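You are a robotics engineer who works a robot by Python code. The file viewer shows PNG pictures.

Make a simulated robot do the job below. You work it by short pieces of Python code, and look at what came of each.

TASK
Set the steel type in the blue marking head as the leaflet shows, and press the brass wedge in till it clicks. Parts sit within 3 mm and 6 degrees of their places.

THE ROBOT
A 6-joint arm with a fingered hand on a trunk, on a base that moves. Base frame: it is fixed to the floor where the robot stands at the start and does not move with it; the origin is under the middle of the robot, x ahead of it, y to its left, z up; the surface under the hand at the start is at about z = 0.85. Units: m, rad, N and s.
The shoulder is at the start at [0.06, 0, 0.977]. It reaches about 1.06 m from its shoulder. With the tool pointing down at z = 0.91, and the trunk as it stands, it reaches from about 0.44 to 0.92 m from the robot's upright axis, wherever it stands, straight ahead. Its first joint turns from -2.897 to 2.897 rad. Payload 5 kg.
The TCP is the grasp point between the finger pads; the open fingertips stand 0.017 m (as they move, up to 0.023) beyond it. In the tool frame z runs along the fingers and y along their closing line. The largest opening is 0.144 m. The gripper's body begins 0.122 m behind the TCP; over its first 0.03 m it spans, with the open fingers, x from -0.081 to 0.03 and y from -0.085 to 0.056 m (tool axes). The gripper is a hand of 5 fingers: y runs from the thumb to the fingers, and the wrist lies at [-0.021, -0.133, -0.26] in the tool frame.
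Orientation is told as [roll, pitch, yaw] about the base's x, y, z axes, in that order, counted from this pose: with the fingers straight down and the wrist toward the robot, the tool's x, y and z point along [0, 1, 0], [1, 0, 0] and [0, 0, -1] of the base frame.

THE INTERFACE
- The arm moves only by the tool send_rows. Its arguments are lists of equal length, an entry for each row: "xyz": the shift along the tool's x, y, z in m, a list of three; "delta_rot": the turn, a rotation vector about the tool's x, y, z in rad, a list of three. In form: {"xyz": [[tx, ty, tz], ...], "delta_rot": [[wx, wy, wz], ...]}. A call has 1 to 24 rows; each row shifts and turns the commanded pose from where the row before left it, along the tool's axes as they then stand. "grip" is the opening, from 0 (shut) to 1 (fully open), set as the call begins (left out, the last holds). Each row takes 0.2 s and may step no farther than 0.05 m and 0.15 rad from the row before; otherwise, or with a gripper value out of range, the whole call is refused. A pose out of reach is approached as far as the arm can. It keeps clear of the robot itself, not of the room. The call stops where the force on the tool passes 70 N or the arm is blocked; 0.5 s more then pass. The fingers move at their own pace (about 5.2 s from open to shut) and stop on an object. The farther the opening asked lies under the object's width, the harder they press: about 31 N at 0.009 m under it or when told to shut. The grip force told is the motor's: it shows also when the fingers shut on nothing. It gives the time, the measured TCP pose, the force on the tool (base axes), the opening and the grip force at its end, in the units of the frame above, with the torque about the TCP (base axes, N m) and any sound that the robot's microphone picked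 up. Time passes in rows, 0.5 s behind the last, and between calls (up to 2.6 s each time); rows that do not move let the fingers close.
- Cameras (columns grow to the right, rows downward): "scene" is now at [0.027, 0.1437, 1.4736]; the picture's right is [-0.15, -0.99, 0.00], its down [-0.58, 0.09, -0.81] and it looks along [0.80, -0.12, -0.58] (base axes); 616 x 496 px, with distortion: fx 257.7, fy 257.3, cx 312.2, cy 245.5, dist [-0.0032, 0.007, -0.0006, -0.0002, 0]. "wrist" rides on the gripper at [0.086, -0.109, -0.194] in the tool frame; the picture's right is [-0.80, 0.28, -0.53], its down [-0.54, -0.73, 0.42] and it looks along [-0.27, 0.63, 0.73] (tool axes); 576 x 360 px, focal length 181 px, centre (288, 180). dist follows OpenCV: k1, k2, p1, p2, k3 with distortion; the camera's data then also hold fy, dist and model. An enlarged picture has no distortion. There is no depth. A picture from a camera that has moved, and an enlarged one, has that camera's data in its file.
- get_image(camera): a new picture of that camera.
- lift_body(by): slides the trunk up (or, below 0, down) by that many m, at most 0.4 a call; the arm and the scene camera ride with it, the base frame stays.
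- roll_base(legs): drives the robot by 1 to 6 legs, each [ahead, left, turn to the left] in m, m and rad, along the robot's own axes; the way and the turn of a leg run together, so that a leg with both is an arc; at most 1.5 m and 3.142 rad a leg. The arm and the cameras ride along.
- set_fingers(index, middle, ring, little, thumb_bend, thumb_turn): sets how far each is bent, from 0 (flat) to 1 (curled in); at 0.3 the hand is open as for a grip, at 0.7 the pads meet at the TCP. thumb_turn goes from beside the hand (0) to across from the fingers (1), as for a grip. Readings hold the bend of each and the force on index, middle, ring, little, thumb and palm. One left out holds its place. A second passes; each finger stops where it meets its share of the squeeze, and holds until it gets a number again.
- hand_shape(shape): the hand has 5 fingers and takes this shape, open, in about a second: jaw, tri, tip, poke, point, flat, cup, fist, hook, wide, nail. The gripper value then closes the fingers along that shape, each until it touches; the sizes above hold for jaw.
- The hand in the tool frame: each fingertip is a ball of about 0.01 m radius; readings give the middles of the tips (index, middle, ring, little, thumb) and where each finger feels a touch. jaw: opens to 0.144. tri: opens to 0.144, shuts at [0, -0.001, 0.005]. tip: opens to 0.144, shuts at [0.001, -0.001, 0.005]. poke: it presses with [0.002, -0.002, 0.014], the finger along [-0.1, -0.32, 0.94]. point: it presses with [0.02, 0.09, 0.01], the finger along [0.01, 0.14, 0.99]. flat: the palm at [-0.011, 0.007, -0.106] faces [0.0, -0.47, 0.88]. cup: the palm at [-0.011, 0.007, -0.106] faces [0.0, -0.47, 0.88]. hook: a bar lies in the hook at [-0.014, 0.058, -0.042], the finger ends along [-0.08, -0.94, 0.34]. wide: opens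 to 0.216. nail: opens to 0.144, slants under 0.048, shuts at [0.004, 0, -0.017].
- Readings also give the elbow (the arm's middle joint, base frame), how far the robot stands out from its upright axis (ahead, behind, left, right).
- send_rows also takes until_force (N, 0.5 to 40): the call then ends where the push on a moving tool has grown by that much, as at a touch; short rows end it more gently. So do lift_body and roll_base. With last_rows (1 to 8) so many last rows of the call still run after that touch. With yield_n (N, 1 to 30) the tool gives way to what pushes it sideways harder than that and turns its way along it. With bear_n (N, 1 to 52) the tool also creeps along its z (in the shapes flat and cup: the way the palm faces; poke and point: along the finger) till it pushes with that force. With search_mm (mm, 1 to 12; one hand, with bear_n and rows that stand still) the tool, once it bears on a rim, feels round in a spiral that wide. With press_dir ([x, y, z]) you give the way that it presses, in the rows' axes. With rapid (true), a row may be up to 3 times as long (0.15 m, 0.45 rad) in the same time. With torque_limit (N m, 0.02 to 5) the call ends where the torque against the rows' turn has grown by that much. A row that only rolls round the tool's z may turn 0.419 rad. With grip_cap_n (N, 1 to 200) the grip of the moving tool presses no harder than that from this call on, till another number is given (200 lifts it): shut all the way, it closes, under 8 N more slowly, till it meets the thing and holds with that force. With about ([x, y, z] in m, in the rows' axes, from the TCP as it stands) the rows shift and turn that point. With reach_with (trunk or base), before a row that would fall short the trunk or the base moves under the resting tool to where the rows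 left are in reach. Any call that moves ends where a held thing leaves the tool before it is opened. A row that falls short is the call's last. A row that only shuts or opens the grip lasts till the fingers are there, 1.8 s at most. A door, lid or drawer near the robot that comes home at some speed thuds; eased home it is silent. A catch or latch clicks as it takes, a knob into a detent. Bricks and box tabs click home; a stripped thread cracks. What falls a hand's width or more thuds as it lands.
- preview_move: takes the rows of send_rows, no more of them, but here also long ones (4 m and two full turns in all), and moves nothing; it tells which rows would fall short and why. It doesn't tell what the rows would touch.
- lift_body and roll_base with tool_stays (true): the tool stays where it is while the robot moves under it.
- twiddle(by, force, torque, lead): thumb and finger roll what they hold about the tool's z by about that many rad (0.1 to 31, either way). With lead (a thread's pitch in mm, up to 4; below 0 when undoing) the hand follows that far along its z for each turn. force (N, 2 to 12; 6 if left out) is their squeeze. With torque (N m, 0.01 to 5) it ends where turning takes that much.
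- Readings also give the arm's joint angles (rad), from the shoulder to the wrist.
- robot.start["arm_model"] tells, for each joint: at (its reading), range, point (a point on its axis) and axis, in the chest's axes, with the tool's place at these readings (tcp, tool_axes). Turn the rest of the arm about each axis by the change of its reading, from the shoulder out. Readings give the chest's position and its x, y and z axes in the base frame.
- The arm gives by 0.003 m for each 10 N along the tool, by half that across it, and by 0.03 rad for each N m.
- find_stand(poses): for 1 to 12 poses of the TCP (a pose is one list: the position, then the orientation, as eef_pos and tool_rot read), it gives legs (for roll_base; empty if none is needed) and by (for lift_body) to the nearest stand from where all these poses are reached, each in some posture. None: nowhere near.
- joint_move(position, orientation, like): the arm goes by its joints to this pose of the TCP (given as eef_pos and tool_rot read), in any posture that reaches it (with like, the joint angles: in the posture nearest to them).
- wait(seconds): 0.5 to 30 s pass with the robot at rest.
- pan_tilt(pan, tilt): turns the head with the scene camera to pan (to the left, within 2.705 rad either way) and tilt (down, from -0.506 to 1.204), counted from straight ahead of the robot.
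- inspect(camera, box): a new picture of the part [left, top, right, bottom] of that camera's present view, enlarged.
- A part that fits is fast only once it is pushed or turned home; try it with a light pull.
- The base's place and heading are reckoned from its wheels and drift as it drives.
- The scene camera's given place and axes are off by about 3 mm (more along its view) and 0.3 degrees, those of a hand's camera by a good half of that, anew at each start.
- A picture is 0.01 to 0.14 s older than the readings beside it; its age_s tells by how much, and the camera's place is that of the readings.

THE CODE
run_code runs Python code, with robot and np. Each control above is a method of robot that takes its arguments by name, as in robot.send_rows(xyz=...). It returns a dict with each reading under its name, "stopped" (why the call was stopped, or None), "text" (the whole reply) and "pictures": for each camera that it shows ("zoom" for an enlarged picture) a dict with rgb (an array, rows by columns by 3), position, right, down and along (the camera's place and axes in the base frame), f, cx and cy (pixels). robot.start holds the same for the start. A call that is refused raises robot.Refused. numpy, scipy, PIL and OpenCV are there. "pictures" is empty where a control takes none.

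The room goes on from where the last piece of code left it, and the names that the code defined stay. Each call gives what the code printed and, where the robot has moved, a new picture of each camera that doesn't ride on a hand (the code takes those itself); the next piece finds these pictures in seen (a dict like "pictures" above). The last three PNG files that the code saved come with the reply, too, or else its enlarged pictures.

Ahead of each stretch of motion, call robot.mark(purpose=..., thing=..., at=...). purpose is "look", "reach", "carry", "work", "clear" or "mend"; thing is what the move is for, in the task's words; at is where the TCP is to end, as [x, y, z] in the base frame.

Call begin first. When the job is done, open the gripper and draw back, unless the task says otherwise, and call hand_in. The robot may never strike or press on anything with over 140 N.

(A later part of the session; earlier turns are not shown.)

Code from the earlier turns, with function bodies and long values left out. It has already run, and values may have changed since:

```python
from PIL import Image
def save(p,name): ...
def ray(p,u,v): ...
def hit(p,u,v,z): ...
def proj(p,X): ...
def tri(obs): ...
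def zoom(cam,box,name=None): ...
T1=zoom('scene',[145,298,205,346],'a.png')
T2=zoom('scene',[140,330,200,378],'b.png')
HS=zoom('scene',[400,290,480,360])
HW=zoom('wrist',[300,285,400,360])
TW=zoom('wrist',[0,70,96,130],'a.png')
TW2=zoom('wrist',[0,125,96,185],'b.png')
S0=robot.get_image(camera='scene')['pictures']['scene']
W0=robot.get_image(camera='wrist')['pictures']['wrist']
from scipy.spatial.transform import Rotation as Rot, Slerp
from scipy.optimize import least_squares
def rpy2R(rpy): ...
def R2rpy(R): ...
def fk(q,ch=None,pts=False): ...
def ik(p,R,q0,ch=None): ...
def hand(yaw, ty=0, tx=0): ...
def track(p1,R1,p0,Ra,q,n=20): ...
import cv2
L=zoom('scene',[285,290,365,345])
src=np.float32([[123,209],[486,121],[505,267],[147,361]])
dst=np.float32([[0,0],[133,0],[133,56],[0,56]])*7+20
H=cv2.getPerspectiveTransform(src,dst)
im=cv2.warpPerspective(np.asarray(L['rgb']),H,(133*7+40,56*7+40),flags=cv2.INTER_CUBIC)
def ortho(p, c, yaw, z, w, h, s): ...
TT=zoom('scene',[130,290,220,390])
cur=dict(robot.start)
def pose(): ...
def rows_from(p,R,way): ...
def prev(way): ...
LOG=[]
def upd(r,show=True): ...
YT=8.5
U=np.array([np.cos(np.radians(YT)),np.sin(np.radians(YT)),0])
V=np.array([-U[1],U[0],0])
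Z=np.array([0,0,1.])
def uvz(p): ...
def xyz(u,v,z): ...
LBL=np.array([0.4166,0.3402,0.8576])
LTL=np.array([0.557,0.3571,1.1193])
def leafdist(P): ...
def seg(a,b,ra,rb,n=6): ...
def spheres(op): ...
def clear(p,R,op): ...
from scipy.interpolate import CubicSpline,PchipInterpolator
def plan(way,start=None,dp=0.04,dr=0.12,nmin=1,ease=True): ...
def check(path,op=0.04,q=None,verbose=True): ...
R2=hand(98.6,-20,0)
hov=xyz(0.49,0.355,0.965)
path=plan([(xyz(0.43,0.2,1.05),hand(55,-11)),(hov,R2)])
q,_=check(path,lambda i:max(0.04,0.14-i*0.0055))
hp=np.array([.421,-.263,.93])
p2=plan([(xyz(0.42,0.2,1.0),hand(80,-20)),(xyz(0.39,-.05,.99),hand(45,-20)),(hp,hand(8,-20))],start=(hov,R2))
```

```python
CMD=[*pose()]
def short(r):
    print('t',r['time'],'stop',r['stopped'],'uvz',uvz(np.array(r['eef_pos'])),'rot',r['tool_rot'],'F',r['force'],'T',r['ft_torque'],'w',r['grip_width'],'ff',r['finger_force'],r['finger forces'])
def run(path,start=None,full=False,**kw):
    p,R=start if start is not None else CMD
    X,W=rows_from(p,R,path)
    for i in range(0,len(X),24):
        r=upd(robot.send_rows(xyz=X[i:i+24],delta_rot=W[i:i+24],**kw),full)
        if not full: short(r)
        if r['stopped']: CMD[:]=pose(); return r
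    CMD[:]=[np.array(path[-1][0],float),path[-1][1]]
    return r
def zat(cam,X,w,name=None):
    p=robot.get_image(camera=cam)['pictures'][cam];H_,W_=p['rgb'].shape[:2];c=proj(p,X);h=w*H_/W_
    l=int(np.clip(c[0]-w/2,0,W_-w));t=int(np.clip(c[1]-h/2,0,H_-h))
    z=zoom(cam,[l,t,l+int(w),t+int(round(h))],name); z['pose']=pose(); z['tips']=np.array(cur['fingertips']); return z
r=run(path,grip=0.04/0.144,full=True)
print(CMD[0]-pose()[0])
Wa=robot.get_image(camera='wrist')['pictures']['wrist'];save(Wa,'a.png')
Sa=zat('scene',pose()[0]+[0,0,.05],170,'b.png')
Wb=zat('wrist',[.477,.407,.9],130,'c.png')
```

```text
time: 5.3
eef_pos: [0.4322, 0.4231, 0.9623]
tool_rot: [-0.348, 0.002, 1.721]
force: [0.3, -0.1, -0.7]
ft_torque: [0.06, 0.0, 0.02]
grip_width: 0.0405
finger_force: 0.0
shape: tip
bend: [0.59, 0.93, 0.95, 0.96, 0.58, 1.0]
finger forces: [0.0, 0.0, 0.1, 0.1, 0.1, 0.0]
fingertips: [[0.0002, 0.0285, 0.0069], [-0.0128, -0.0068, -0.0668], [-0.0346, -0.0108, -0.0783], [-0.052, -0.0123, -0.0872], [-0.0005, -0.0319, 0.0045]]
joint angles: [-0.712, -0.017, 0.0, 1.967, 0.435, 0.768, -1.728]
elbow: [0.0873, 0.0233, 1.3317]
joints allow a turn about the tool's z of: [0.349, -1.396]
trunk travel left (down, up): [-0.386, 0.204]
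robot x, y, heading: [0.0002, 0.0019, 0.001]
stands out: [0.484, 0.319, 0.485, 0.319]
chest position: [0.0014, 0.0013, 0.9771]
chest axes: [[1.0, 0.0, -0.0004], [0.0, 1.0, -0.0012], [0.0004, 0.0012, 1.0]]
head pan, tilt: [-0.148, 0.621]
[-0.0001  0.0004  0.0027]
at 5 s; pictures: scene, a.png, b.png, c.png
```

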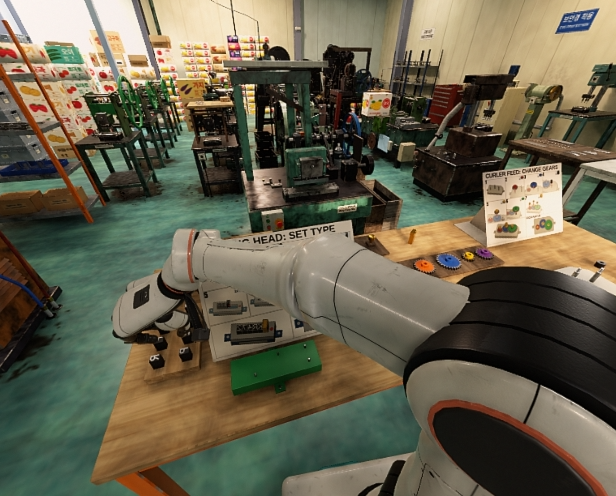

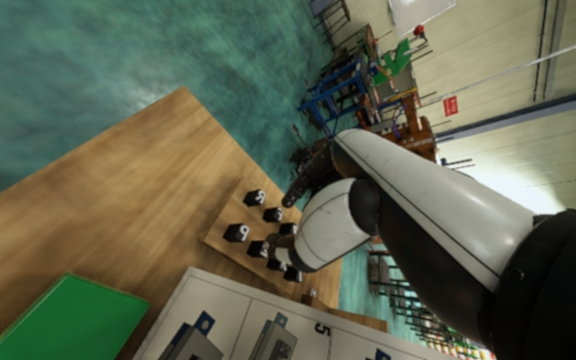

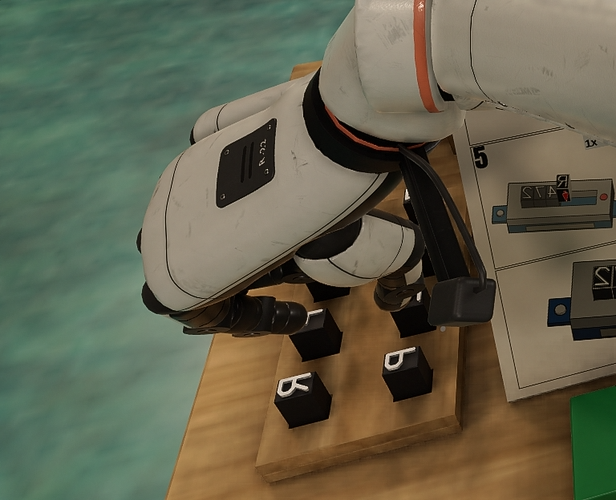

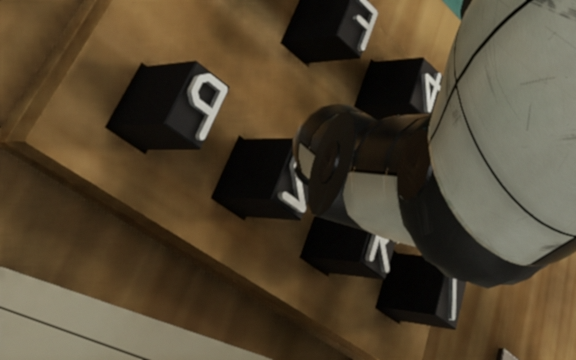

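```python
WG=zoom('scene',[388,218,438,258],'a.png')
Sb=zat('scene',pose()[0]+[0,0,-.01],90,'b.png')
Wc=zoom('wrist',[195,165,355,265],'c.png'); Wc['pose']=pose()
p,R=pose();tips=np.array(cur['fingertips'])
for P_ in (Sb,Wc): print(proj(P_,p+tips[[0,4]]@R.T), P_['f'])
```

```text
[[211.901  265.3951]
 [404.9366 215.5213]] 1767.1
[[328.0416 136.4771]
 [280.8067 281.349 ]] 651.3
at 5 s; pictures: a.png, b.png, c.png
```

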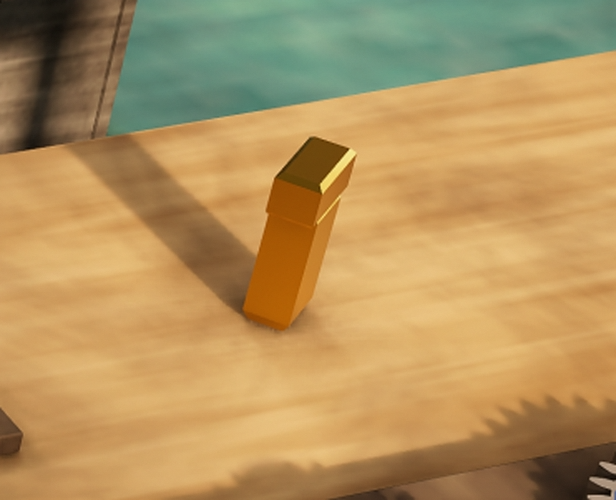

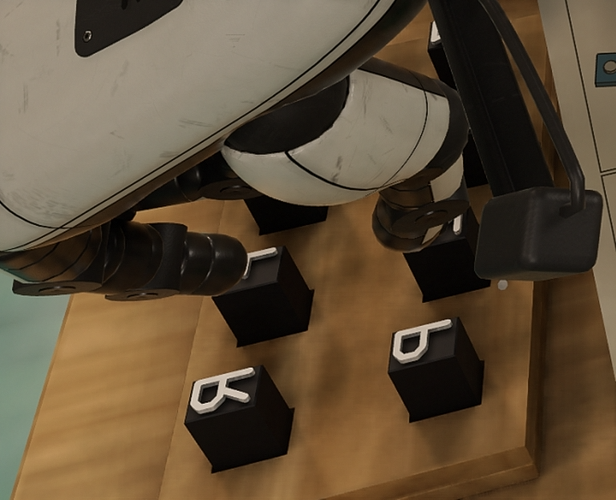

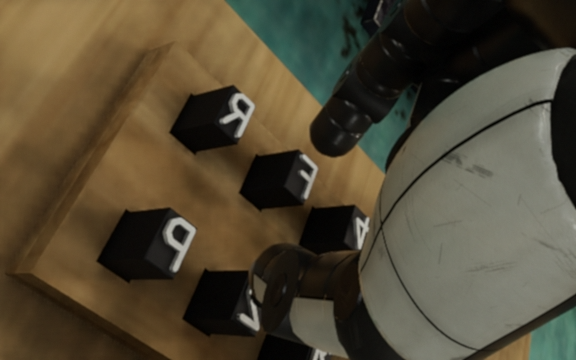

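```python
Wd=zoom('wrist',[205,183,301,243]); Wd['pose']=pose()
def big(p,name,k=2,pts=None,segs=None,gamma=0.6,crop=None):
    im=(255*(np.asarray(p['rgb'])/255.)**gamma).astype(np.uint8)
    o=np.zeros(2)
    if crop is not None: im=im[crop[1]:crop[3],crop[0]:crop[2]]; o=np.array(crop[:2])
    im=cv2.resize(im,None,fx=k,fy=k,interpolation=cv2.INTER_CUBIC)
    f=lambda X:tuple(np.round(((proj(p,X)-o+.5)*k-.5)*16).astype(int))
    for X in (pts if pts is not None else []): cv2.circle(im,f(X),32,(255,0,0),-1,cv2.LINE_AA,4)
    for a,b in (segs or []): cv2.line(im,f(a),f(b),(0,255,0),1,cv2.LINE_AA,4)
    Image.fromarray(im).save(name)
big(Wd,'a.png');big(T2,'b.png');big(Wb,'c.png')
print(hit(WG,277,322,0.85))
```

```text
[ 0.8391 -0.3936  0.85  ]
at 5 s; pictures: a.png, b.png, c.png
```

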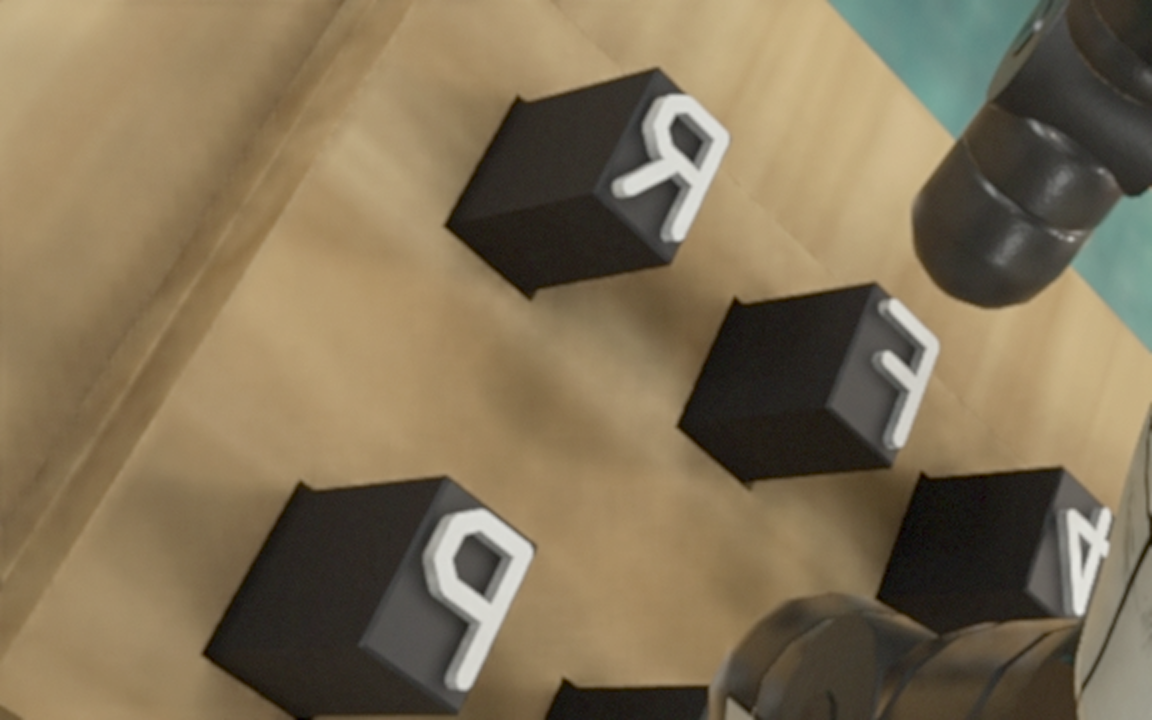

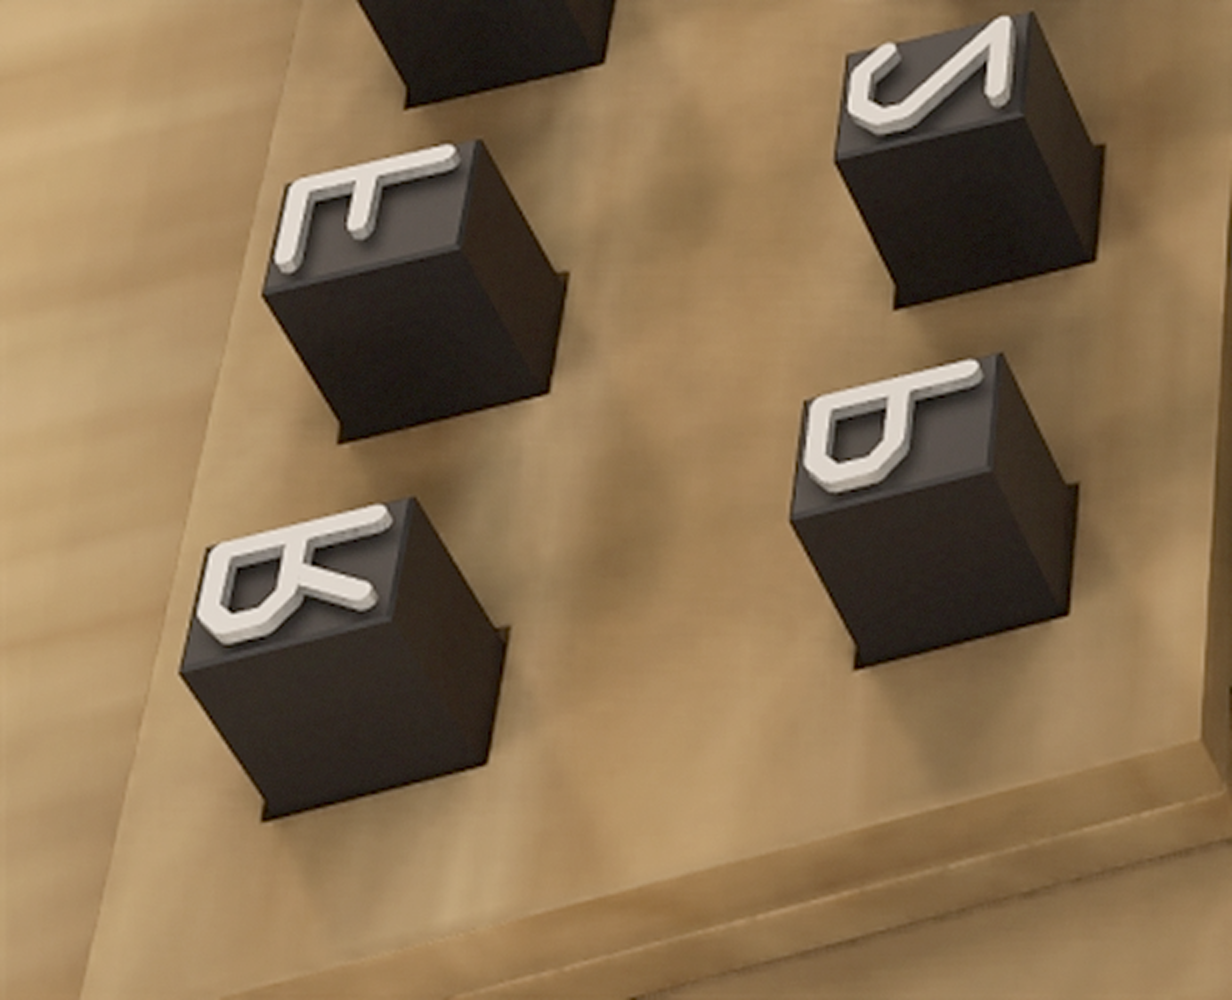

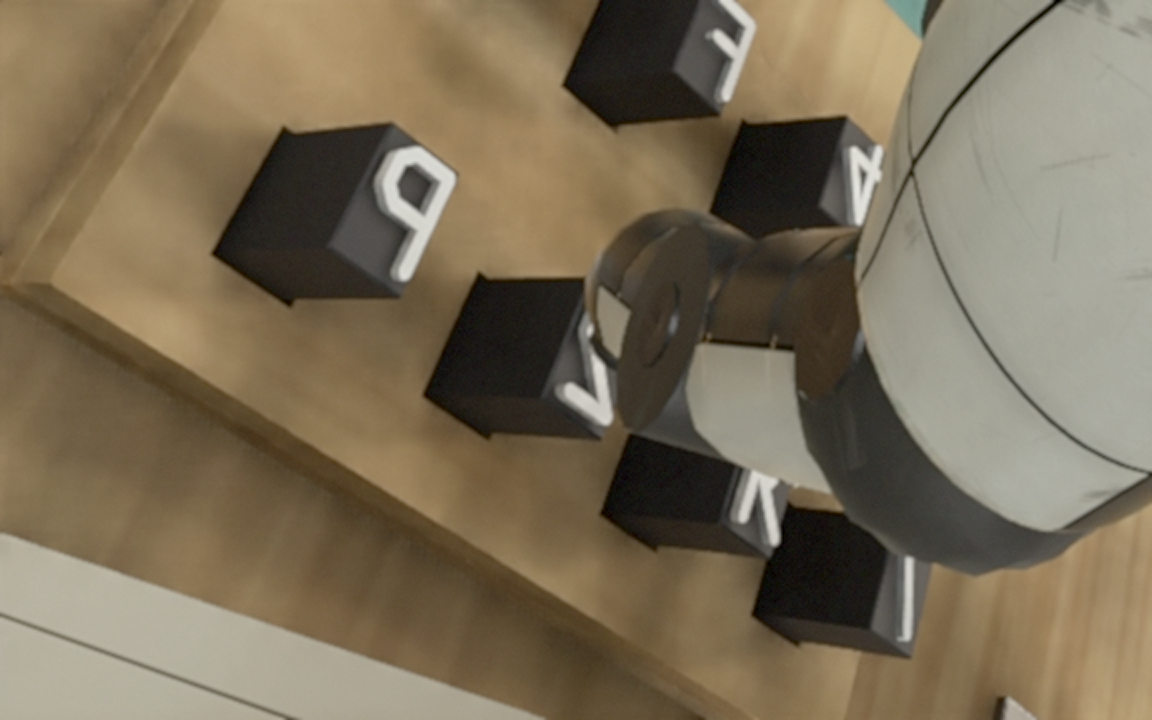

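```python
CELL={'R':(0,1),'F':(1,1),'4':(2,1),'L':(3,1),'P':(0,0),'2':(1,0),'K':(2,0),'7':(3,0)}
OBS=[]
def add(p,cam,view,k,txt,sig=1.0):
    for it in txt.split(';'):
        n,x,y=it.split(); OBS.append((p,cam,view,n,(np.array([float(x),float(y)])+.5)/k-.5,sig))
add(Wd,'w','w1',2,'RpNL 518 96;RpNR 445 225;RpFR 532 298;RtNL 657 68;RtNR 594 193;RtFR 670 264;FpNL 735 297;FpNR 677 426;FpFR 750 489;FtNL 874 282;FtNR 828 407;FtFR 892 467;4pNL 922 472;4pNR 877 597;4tNL 1061 467;4tNR 1028 590;PpNL 301 482;PpNR 203 654;PtNL 445 476;PtNR 361 646;PtFR 458 713;2pNL 565 679')
add(Wb,'w','w1',2,'PpFR 291 306;2pNR 424 395;2pFR 489 438;2tNR 541 396;2tFR 601 440;KpNR 601 513;KpFR 656 550;KtNR 720 521;KtFR 769 559;7pNR 752 613;7pFR 798 645;7tNR 869 625;7tFR 910 658')
add(T2,'s','s0',2,'RpNL 262 822;RpNR 488 764;RpFR 510 626;RtNL 180 672;RtNR 391 620;RtFR 415 498;FpNL 338 443;FpNR 550 392;FpFR 569 271;FtNL 263 294;FtNR 460 249;FtFR 481 140;PpNL 854 669;PpNR 1069 614;PpFR 1078 483;PtNL 790 520;PtNR 992 470;PtFR 1002 353;2pNL 893 309;2pNR 1096 260;2pFR 1104 144;2tNL 835 159;2tNR 1024 115;2tFR 1034 12')
add(T1,'s','s0',1,'4tFR 219 240;4tNL 117 307;4pNL 152 383;4pNR 252 362;4pFR 260 306;LtNL 149 160;LtFR 245 98;LpNL 181 233;LpNR 277 213;LpFR 284 164;KpNL 413 323;KpNR 510 301;KpFR 513 249;KtNL 386 250;KtFR 479 183;7pNL 428 179;7pNR 521 160;7pFR 523 113;7tNL 403 106;7tFR 492 47',1.5)
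add(TW2,'w','w0',1,'2tFL 245 47;2tFR 355 91;2tNR 302 133;2tNL 185 88;2pNL 233 152;2pNR 346 194;2pFR 402 150;PpNR 164 339;PpFR 233 285;PpNL 33 297',1.5)
add(TW,'w','w0',1,'4tFR 220 177;4tNR 163 209;4tNL 46 159;4pNL 101 240;4pNR 217 288;4pFR 276 252;LtNL 235 65;LtFR 384 87;LpNR 375 191;LpFR 425 160;LpNL 274 145',1.5)
add(HS,'s','s0',1,'HtFL 193 190;HtNL 284 307;HsFL 260 212;HsNL 299 260;HbNL 256 374;HbFL 167 258')
add(HW,'w','w0',1,'HtFL 231 123;HtNL 229 267;HsFL 259 170;HsNL 259 228;HbNL 170 250;HbFL 175 115;HsFR 389 200;HsNR 393 254;HtFR 408 167;HtNR 420 300')
PAR=dict(tx=.4275,ty=.400,tyaw=.15,pu=.05,pv=.064,zt=.9045,zp=.874,ta=.008,tb=.011,pa=.0088,pb=.0118,hx=.420,hy=-.2545,hyaw=.14,hz=.888,hb=.85,sw=.01125,sl=.0978,hw=.028,hl0=.019,hl1=.116)
def mpt(n,P):
    su=1 if n[2]=='F' else -1; sv=1 if n[3]=='L' else -1
    if n[0]=='H':
        u=np.array([np.cos(P['hyaw']),np.sin(P['hyaw']),0]);v=np.array([-u[1],u[0],0]);o=np.array([P['hx'],P['hy'],P['hb'] if n[1]=='b' else P['hz']])
        if n[1]=='s': return o+su*P['sw']*u-(0 if sv>0 else P['sl'])*v
        return o+su*P['hw']*u+(P['hl0'] if sv>0 else -P['hl1'])*v
    u=np.array([np.cos(P['tyaw']),np.sin(P['tyaw']),0]);v=np.array([-u[1],u[0],0]);i,j=CELL[n[0]];t=n[1]
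    return np.array([P['tx'],P['ty'],P['z'+t]])+(i*P['pu']+su*P[t+'a'])*u+(j*P['pv']+sv*P[t+'b'])*v
def corr(p,d):
    M=np.array([p['right'],p['down'],p['along']]).T; a,_,b=np.linalg.svd(M);M=a@b;M2=M@Rot.from_rotvec(d[3:]).as_matrix()
    q=dict(p);q['position']=np.array(p['position'])+M@d[:3];q['right'],q['down'],q['along']=M2.T;return q
CAL={}
def ba(show=True):
    keys=list(PAR);views=sorted({o[2] for o in OBS});n=len(keys)
    def un(x): return dict(zip(keys,x[:n])),{'s':x[n:n+6],'w':x[n+6:n+12]},{v:x[n+12+6*i:n+18+6*i] for i,v in enumerate(views)}
    def f(x):
        P,C,D=un(x);r=[];cache={}
        for p,cam,view,nm,uv,sig in OBS:
            if id(p) not in cache: cache[id(p)]=corr(p,C[cam]+D[view])
            r+=list((proj(cache[id(p)],mpt(nm,P))-uv)/sig)
        r+=list(C['s']/[.002,.002,.004,.004,.004,.004])+list(C['w']/[.0012,.0012,.002,.0025,.0025,.0025])
        for v in views: r+=list(D[v]/[.0003,.0003,.0003,.001,.001,.001])
        return np.array(r)
    s=least_squares(f,np.r_[[PAR[k] for k in keys],np.zeros(12+6*len(views))],x_scale=1e-3,loss='soft_l1',f_scale=2)
    P,C,D=un(s.x);PAR.update(P);CAL.update(C);CAL.update(D)
    sd=np.sqrt(np.diag(np.linalg.pinv(s.jac.T@s.jac)))
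    if show:
        print({k:(round(float(P[k]),4),round(float(e),4)) for k,e in zip(keys,sd)});print(C);print(D)
        rr=s.fun[:2*len(OBS)].reshape(-1,2);print('rms',rr.std(),[(o[2],o[3],r.round(1)) for o,r in zip(OBS,rr) if np.abs(r).max()>2.5])
ba()
def cell(c): return (mpt(c+'tNL',PAR)+mpt(c+'tFR',PAR))/2
for c in '274RK': print(c,cell(c),uvz(cell(c)))
p,R=pose()
print(proj(corr(Wd,CAL['w']),p+tips[[0,4]]@R.T)*2, proj(corr(Sb,CAL['s']),p+tips[[0,4]]@R.T))
```

```text
{'tx': (0.4288, 0.0009), 'ty': (0.4023, 0.0012), 'tyaw': (0.1485, 0.0024), 'pu': (0.0499, 0.0002), 'pv': (0.0638, 0.0003), 'zt': (0.9022, 0.0022), 'zp': (0.8729, 0.0023), 'ta': (0.0078, 0.0001), 'tb': (0.0109, 0.0001), 'pa': (0.0088, 0.0001), 'pb': (0.0119, 0.0001), 'hx': (0.4209, 0.0015), 'hy': (-0.2503, 0.0025), 'hyaw': (0.1416, 0.0031), 'hz': (0.893, 0.0031), 'hb': (0.8521, 0.0034), 'sw': (0.0112, 0.0002), 'sl': (0.097, 0.0009), 'hw': (0.0275, 0.0002), 'hl0': (0.0187, 0.0004), 'hl1': (0.1153, 0.001)}
{'s': array([-0.0048, -0.0006,  0.0029, -0.0011,  0.0002,  0.0004]), 'w': array([ 0.0007,  0.0002,  0.0007,  0.0007, -0.0011, -0.0025])}
{'s0': array([-0.0001, -0.    ,  0.    , -0.0001,  0.    ,  0.    ]), 'w0': array([ 0.0001,  0.    , -0.    ,  0.0002,  0.0003, -0.    ]), 'w1': array([-0.    , -0.    ,  0.    , -0.0001, -0.0005, -0.0003])}
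rms 0.5602232438501811 []
2 [0.4782 0.4097 0.9022] [0.5335 0.3345 0.9022]
7 [0.5769 0.4245 0.9022] [0.6333 0.3345 0.9022]
4 [0.5181 0.4801 0.9022] [0.5834 0.3983 0.9022]
R [0.4193 0.4654 0.9022] [0.4835 0.3983 0.9022]
K [0.5275 0.4171 0.9022] [0.5834 0.3345 0.9022]
[[968.5558 239.5281]
 [808.1788 723.4119]] [[221.1122 268.7536]
 [414.8178 218.4761]]
at 5 s; pictures: none, as the robot has not moved
```

```python
LP=zoom('scene',[218,305,288,361]); big(LP,'a.png',gamma=.7); big(HW,'b.png',k=3,gamma=.5,crop=[130,100,440,320])
```

```text
at 5 s; pictures: a.png, b.png
```

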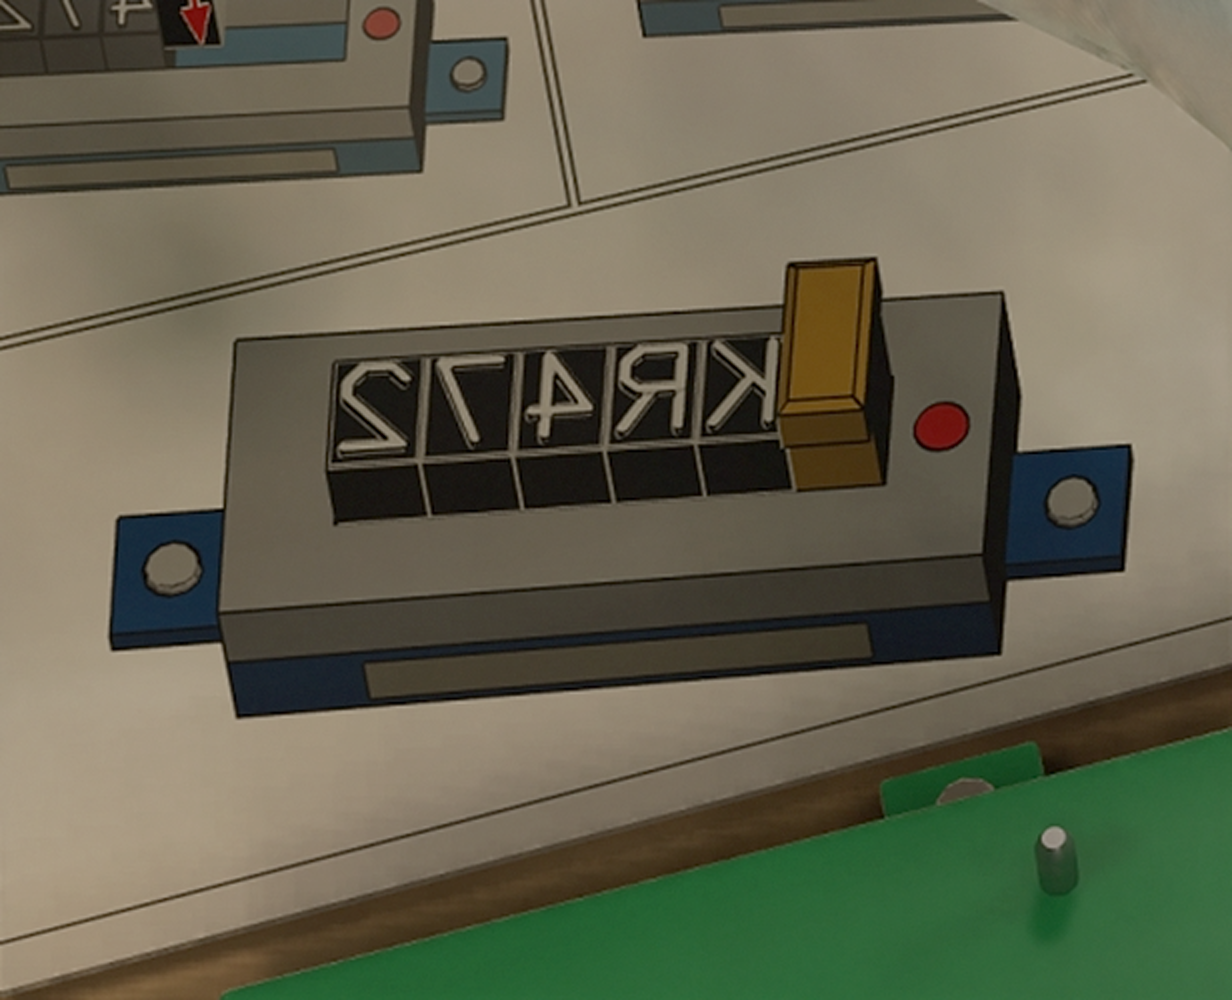

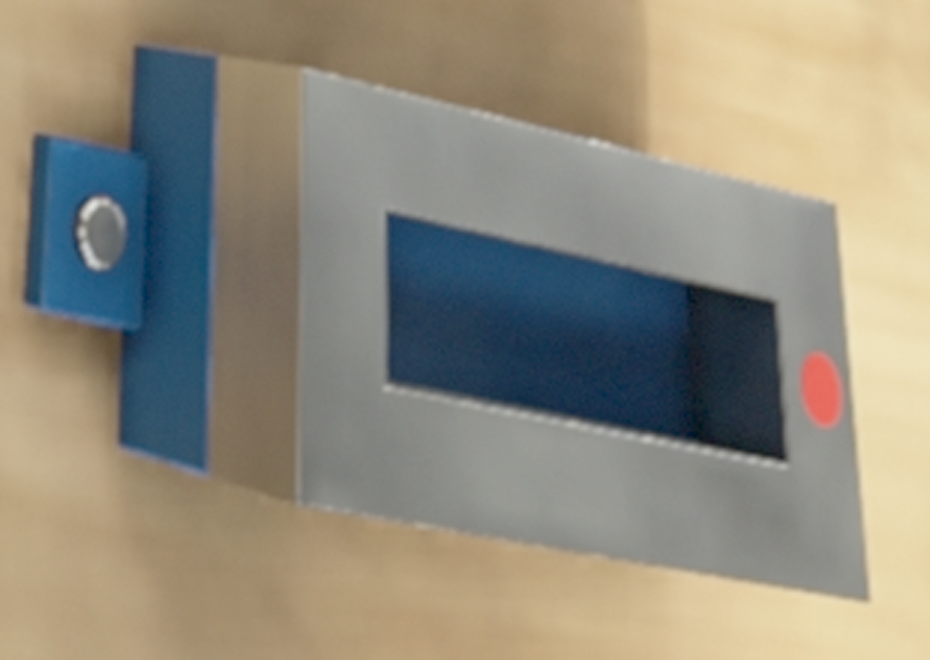

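```python
p,R=pose()
def tool(X,ps=None):
    p,R=ps if ps is not None else pose(); return (np.asarray(X)-p)@R
X,e=tri([(corr(Sb,CAL['s']),430,219),(corr(Wb,CAL['w']),330,161)]);print('thumb IP disc',tool(X),e)
def overlay(pic,cam,name,op=0.04):
    c=corr(pic,CAL[cam]);im=(255*(np.asarray(pic['rgb'])/255.)**.6).astype(np.uint8).copy();im=cv2.resize(im,None,fx=2,fy=2);S=spheres(op);p,R=pic['pose']
    for s in S:
        X=p+R@s[:3];d=(X-c['position'])@c['along']
        if d>0.06: cv2.circle(im,tuple((proj(c,X)*2).astype(int)),int(2*c['f']*s[3]/d),(0,255,0),1)
    Image.fromarray(im).save(name)
overlay(Sa,'s','a.png')
We=zoom('wrist',[180,110,468,290]);We['pose']=pose();overlay(We,'w','b.png')
Sl=zoom('scene',[180,250,240,370],'c.png')
```

```text
thumb IP disc [ 0.0136 -0.0465 -0.0304] [0.0003834192412423817, 0.00038341924124242775]
at 5 s; pictures: a.png, b.png, c.png
```

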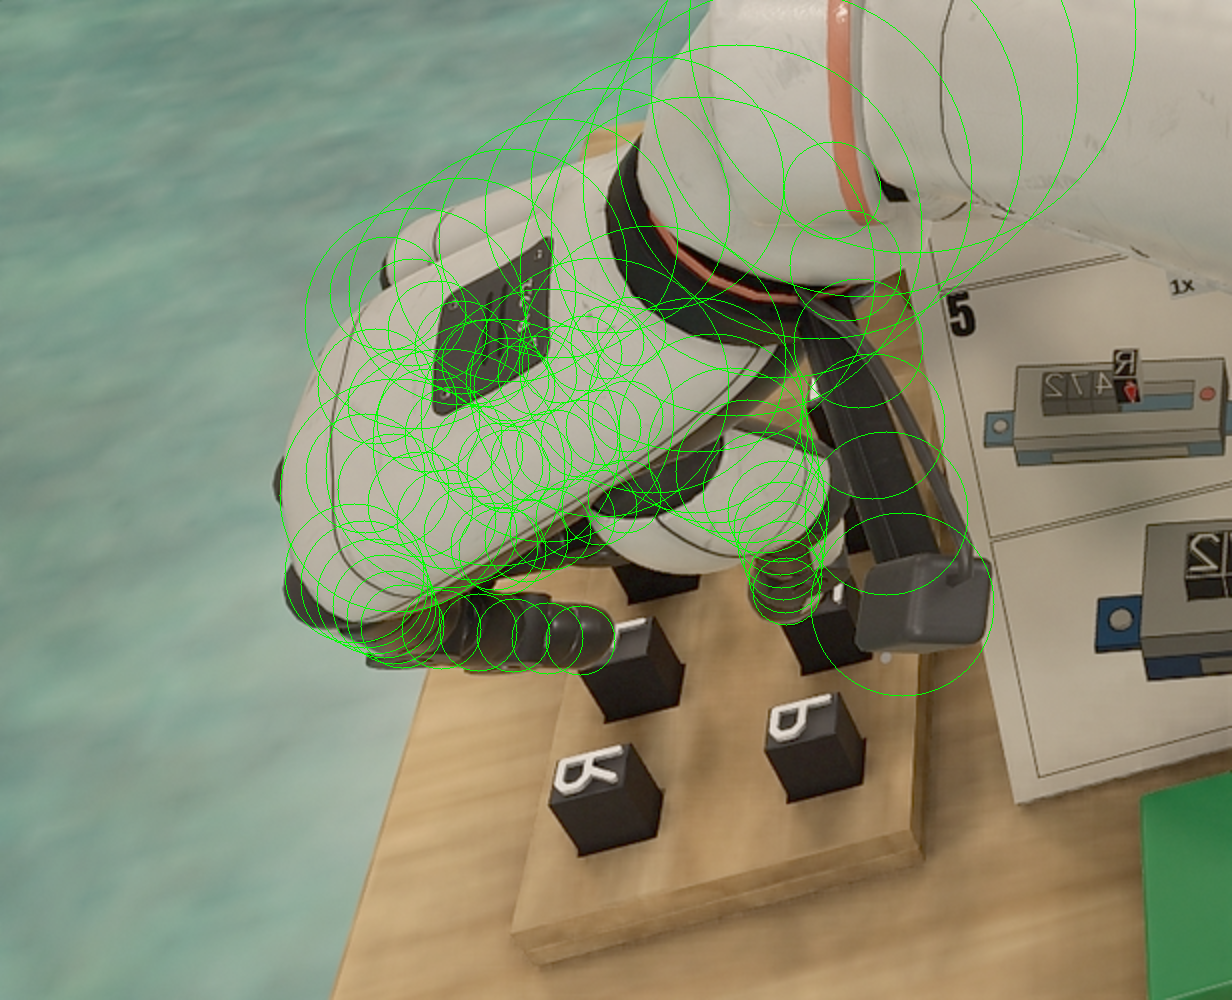

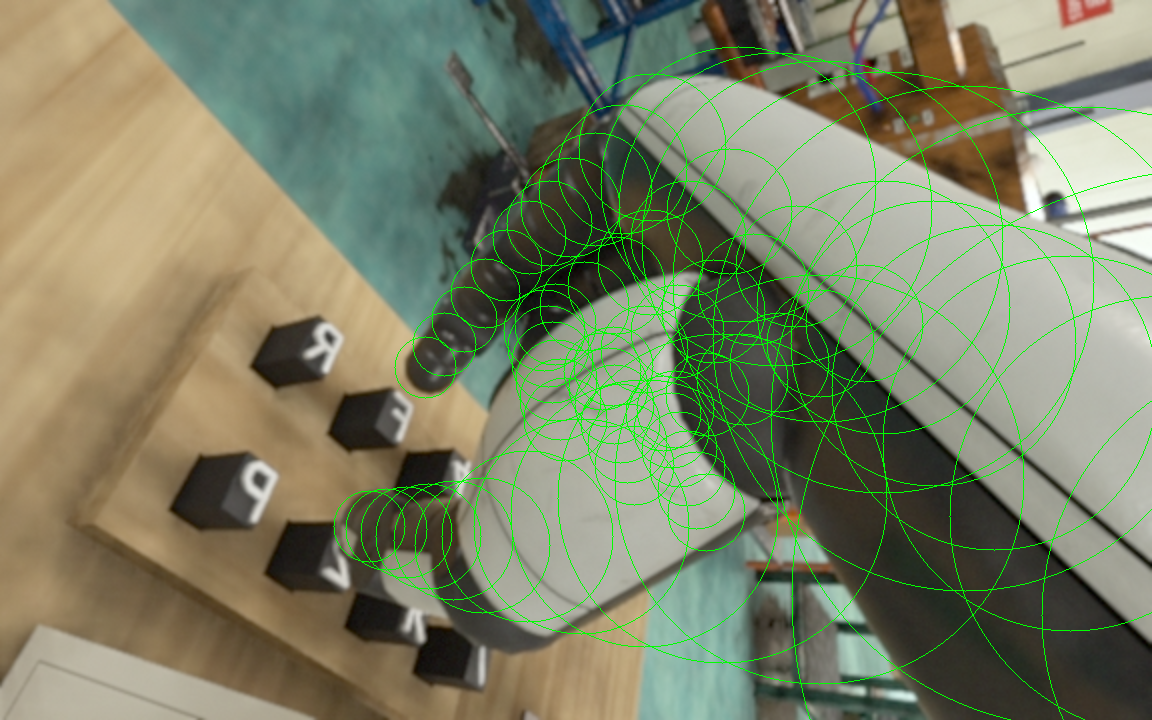

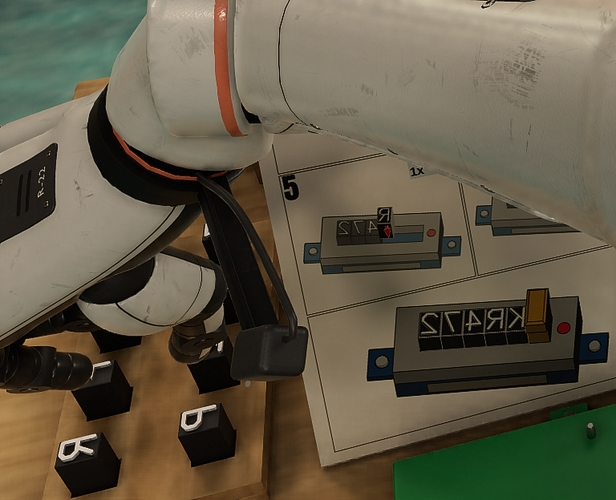

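```python
cW=corr(Wb,CAL['w']);p,R=pose()
def onx(c,u,v,x=0):
    o,d=ray(c,u,v);o=tool(o);d=d@R;return o+d*(x-o[0])/d[0]
def raydist(c,u,v,Xt):
    o,d=ray(c,u,v);return np.linalg.norm(np.cross(p+R@Xt-o,d))
for (a,b) in [((760,240),(735,465)),((840,228),(825,490))]:
    d=ray(cW,a[0]/2,a[1]/2)[1]+ray(cW,b[0]/2,b[1]/2)[1];m=proj(cW,cW['position']+d);X=onx(cW,*m);print(X,raydist(cW,b[0]/2,b[1]/2,X))
X,e=tri([(corr(Sa,CAL['s']),1015/2,803/2),(corr(We,CAL['w']),41/2,627/2),(corr(W0,CAL['w']),64,204)]);print('BL',uvz(X),e);LBL=X
X,e=tri([(corr(zoom_ if False else S0,CAL['s']),190+40*95/616*1.17-8,235+58*90/500),(corr(W0,CAL['w']),98,0)]);print('TL',uvz(X),e)
# plane of the edge as seen by each camera
def plane(c,a,b):
    o,d1=ray(c,*a);d2=ray(c,*b)[1];n=np.cross(d1,d2);n/=np.linalg.norm(n);return n,n@o
Wf=zoom('wrist',[150,240,342,360]);big(Wf,'a.png')
```

```text
[ 0.     -0.0431 -0.0265] 0.012254391018420551
[ 0.     -0.0468 -0.0462] 0.012917550367135227
BL [0.463  0.2761 0.8579] [0.0002434264212987424, 0.00047674865642523083, 0.0002592805150887758]
TL [0.6104 0.2754 1.1156] [0.0010032651484905939, 0.0010032651484905648]
at 5 s; pictures: a.png
```

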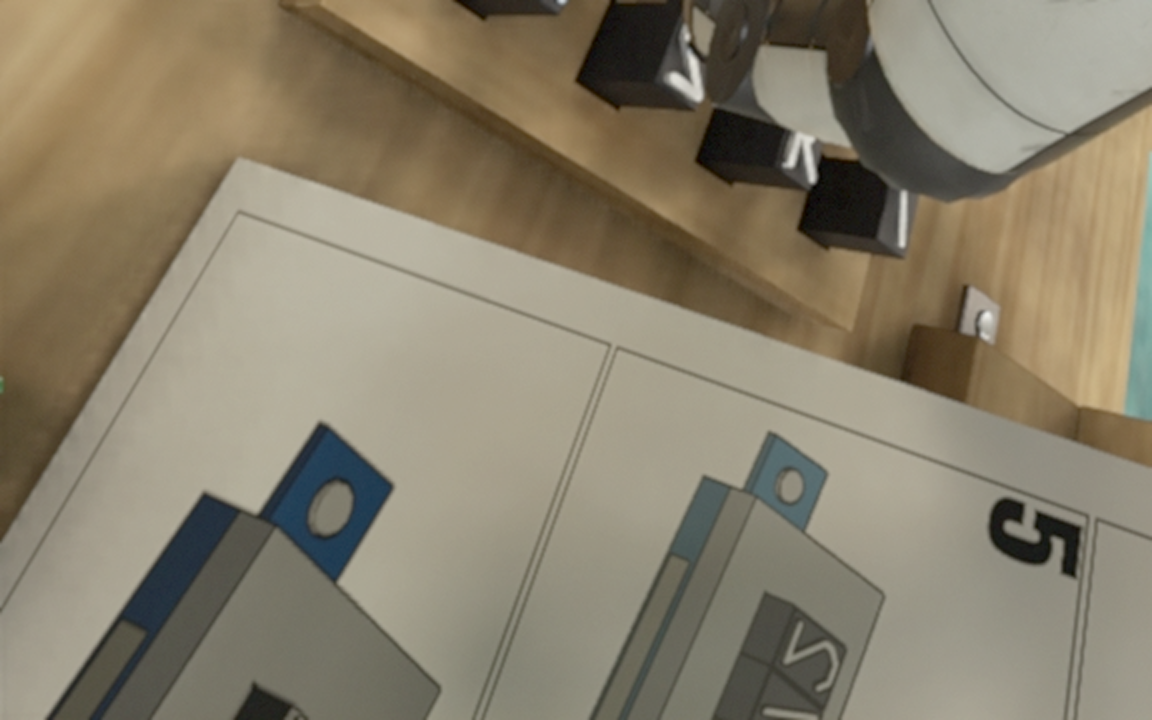

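```python
LTL=xyz(0.6104,0.276,1.1156)
cF=corr(Wf,CAL['w']);cS=corr(S0,CAL['s'])
X,e=tri([(cF,985/2,322/2),(cS,190+(70-308)*90/500+47.5,235+283*90/500)]);print('screw',uvz(X),e)
for uv in [(912,325),(978,338),(995,343),(1080,408),(1152,422),(965,286),(998,308)]:
    print(uv,[uvz(hit(cF,uv[0]/2,uv[1]/2,z)).round(3) for z in (.85,.87,.9,.95)])
Wg=zoom('wrist',[290,270,434,360]);big(Wg,'a.png')
big(S0,'b.png',k=8,crop=[170,225,260,310])
big(W0,'c.png',k=4,crop=[60,0,320,160])
```

```text
screw [0.7632 0.3373 0.8571] [0.00012796792760770274, 0.0001279679276077895]
(912, 325) [array([0.727, 0.324, 0.85 ]), array([0.698, 0.318, 0.87 ]), array([0.656, 0.31 , 0.9  ]), array([0.584, 0.295, 0.95 ])]
(978, 338) [array([0.772, 0.333, 0.85 ]), array([0.74 , 0.327, 0.87 ]), array([0.692, 0.317, 0.9  ]), array([0.613, 0.301, 0.95 ])]
(995, 343) [array([0.785, 0.335, 0.85 ]), array([0.752, 0.329, 0.87 ]), array([0.703, 0.319, 0.9  ]), array([0.621, 0.303, 0.95 ])]
(1080, 408) [array([0.861, 0.333, 0.85 ]), array([0.822, 0.327, 0.87 ]), array([0.765, 0.317, 0.9  ]), array([0.669, 0.301, 0.95 ])]
(1152, 422) [array([0.933, 0.346, 0.85 ]), array([0.889, 0.339, 0.87 ]), array([0.823, 0.328, 0.9  ]), array([0.714, 0.309, 0.95 ])]
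(965, 286) [array([0.756, 0.347, 0.85 ]), array([0.725, 0.339, 0.87 ]), array([0.679, 0.328, 0.9  ]), array([0.603, 0.31 , 0.95 ])]
(998, 308) [array([0.782, 0.347, 0.85 ]), array([0.75, 0.34, 0.87]), array([0.701, 0.329, 0.9  ]), array([0.619, 0.31 , 0.95 ])]
at 5 s; pictures: a.png, b.png, c.png
```

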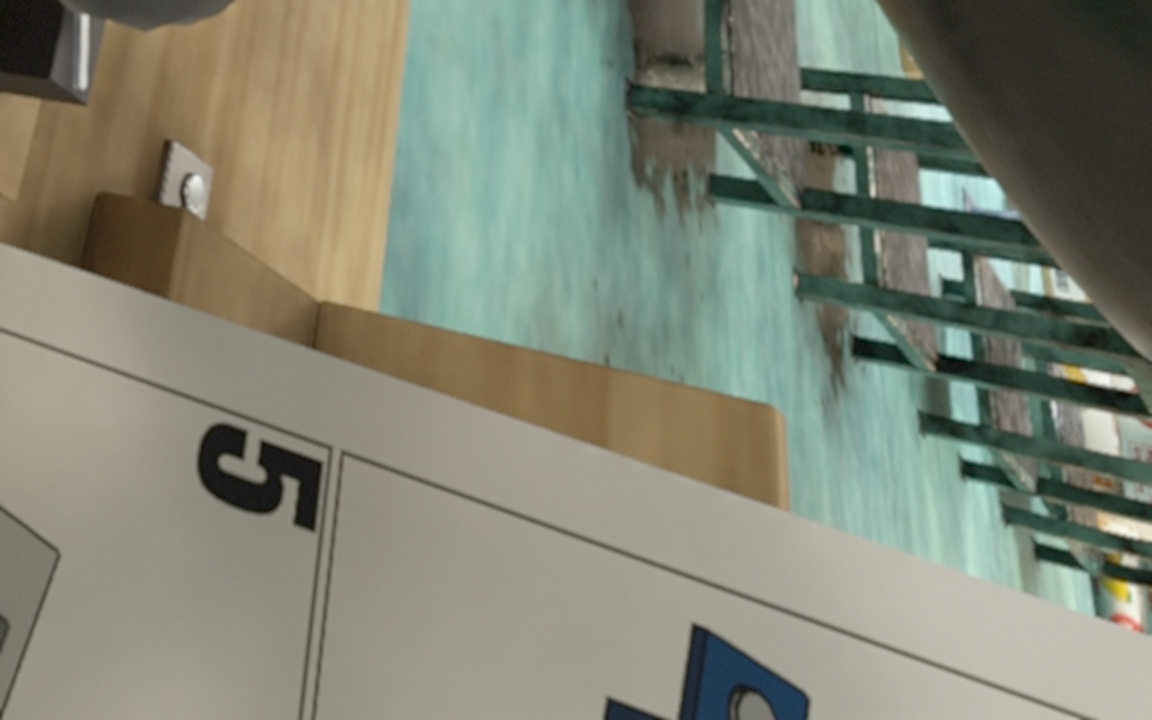

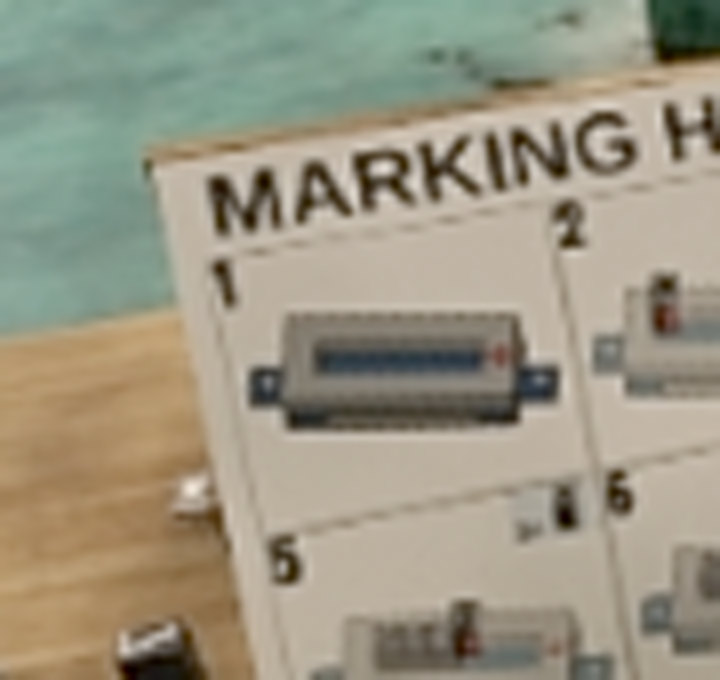

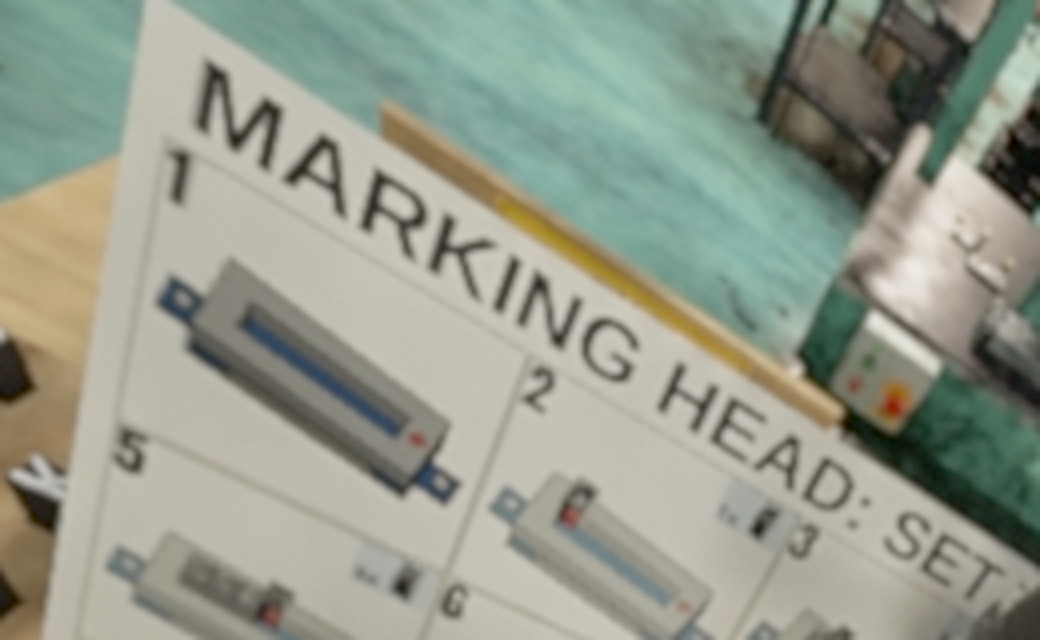

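```python
def spheres(op):
    h=op/2+0.01; d=h-0.03
    ip=[0,-.0455-.7*d,-.030];mc=[0,-.052-.35*d,-.075]
    S=seg([0,-h-.0017,.0045],ip,.01,.013)+seg(ip,[0,-.047-.58*d,-.046],.013,.013,3)+seg([0,-.047-.58*d,-.046],mc,.013,.019,5)+seg(mc,[0,-.042,-.13],.019,.032)
    S+=seg([0,h-.0017,.007],[.004,.037+.5*d,-.045],.01,.012)+seg([.004,.037+.5*d,-.045],[.012,.04,-.10],.012,.018)
    for x in(-.015,-.04,-.068): S+=seg([x,.04,-.10],[x,.035,-.04],.018,.013)+seg([x,.035,-.04],[x,.0,-.035],.013,.012)
    for x in(-.05,0): S+=seg([x,.025,-.12],[x,-.045,-.17],.031,.033)
    S+=seg([-.021,-.06,-.17],[-.021,-.133,-.26],.042,.048)+seg([-.02,-.1,-.2],[.088,-.115,-.202],.012,.02)
    return np.array(S)
def pinch(c,R,depth=0.007,off=np.array([0,-.0017,.0057])): return cell(c)-Z*depth-R@off
for c,yaw,tys,txs in [('2',98.5,(-20,-30,-40),(0,-4,-7,-10)),('K',-81.5,(-10,0,10),(0,4,7,10)),('7',-81.5,(-10,0,10),(0,4,7,10)),('7',98.5,(-20,0,15),(-7,-10,-15,-20)),('R',98.5,(-20,0),(0,3))]:
    for ty in tys:
        print(c,yaw,ty,[(tx,round(float(clear(pinch(c,hand(yaw,ty,tx)),hand(yaw,ty,tx),.031)[0]),4),round(float(hand(yaw,ty,tx)[:,2]@V),2)) for tx in txs+tuple(-t for t in txs[1:])])
```

```text
2 98.5 -20 [(0, -0.0011, 0.0), (-4, -0.0055, 0.07), (-7, -0.0087, 0.11), (-10, -0.0117, 0.16), (4, 0.0035, -0.07), (7, 0.0071, -0.11), (10, 0.0106, -0.16)]
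2 98.5 -30 [(0, 0.0019, 0.0), (-4, -0.0019, 0.06), (-7, -0.0046, 0.11), (-10, -0.0072, 0.15), (4, 0.0058, -0.06), (7, 0.0086, -0.11), (10, 0.0107, -0.15)]
2 98.5 -40 [(0, 0.0037, 0.0), (-4, 0.0007, 0.05), (-7, -0.0014, 0.09), (-10, -0.0035, 0.13), (4, 0.0062, -0.05), (7, 0.0081, -0.09), (10, 0.0101, -0.13)]
K -81.5 -10 [(0, -0.0011, -0.0), (4, -0.0083, 0.07), (7, -0.0152, 0.12), (10, -0.0219, 0.17), (-4, 0.0066, -0.07), (-7, 0.0125, -0.12), (-10, 0.0186, -0.17)]
K -81.5 0 [(0, -0.0013, 0.0), (4, -0.0086, 0.07), (7, -0.0139, 0.12), (10, -0.018, 0.17), (-4, 0.0063, -0.07), (-7, 0.0121, -0.12), (-10, 0.0172, -0.17)]
K -81.5 10 [(0, -0.0013, 0.0), (4, -0.0083, 0.07), (7, -0.0142, 0.12), (10, -0.0204, 0.17), (-4, 0.0059, -0.07), (-7, 0.0114, -0.12), (-10, 0.015, -0.17)]
7 -81.5 -10 [(0, 0.0078, -0.0), (4, 0.0049, 0.07), (7, 0.0046, 0.12), (10, 0.0033, 0.17), (-4, 0.0129, -0.07), (-7, 0.0177, -0.12), (-10, 0.0231, -0.17)]
7 -81.5 0 [(0, 0.0005, 0.0), (4, -0.0047, 0.07), (7, -0.0082, 0.12), (10, -0.0113, 0.17), (-4, 0.007, -0.07), (-7, 0.0124, -0.12), (-10, 0.018, -0.17)]
7 -81.5 10 [(0, -0.0013, 0.0), (4, -0.0076, 0.07), (7, -0.0129, 0.12), (10, -0.0183, 0.17), (-4, 0.0052, -0.07), (-7, 0.0103, -0.12), (-10, 0.0154, -0.17)]
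7 98.5 -20 [(-7, -0.0432, 0.11), (-10, -0.0432, 0.16), (-15, -0.0432, 0.24), (-20, -0.0444, 0.32), (10, -0.0214, -0.16), (15, -0.0064, -0.24), (20, 0.0097, -0.32)]
7 98.5 0 [(-7, -0.0118, 0.12), (-10, -0.0154, 0.17), (-15, -0.0168, 0.26), (-20, -0.0146, 0.34), (10, -0.0141, -0.17), (15, -0.0026, -0.26), (20, 0.0171, -0.34)]
7 98.5 15 [(-7, -0.019, 0.12), (-10, -0.02, 0.17), (-15, -0.02, 0.25), (-20, -0.0128, 0.33), (10, -0.0011, -0.17), (15, 0.005, -0.25), (20, 0.0199, -0.33)]
R 98.5 -20 [(0, 0.0731, 0.0), (3, 0.0752, -0.05), (-3, 0.0712, 0.05)]
R 98.5 0 [(0, 0.0496, 0.0), (3, 0.0563, -0.05), (-3, 0.0429, 0.05)]
at 5 s; pictures: none, as the robot has not moved
```

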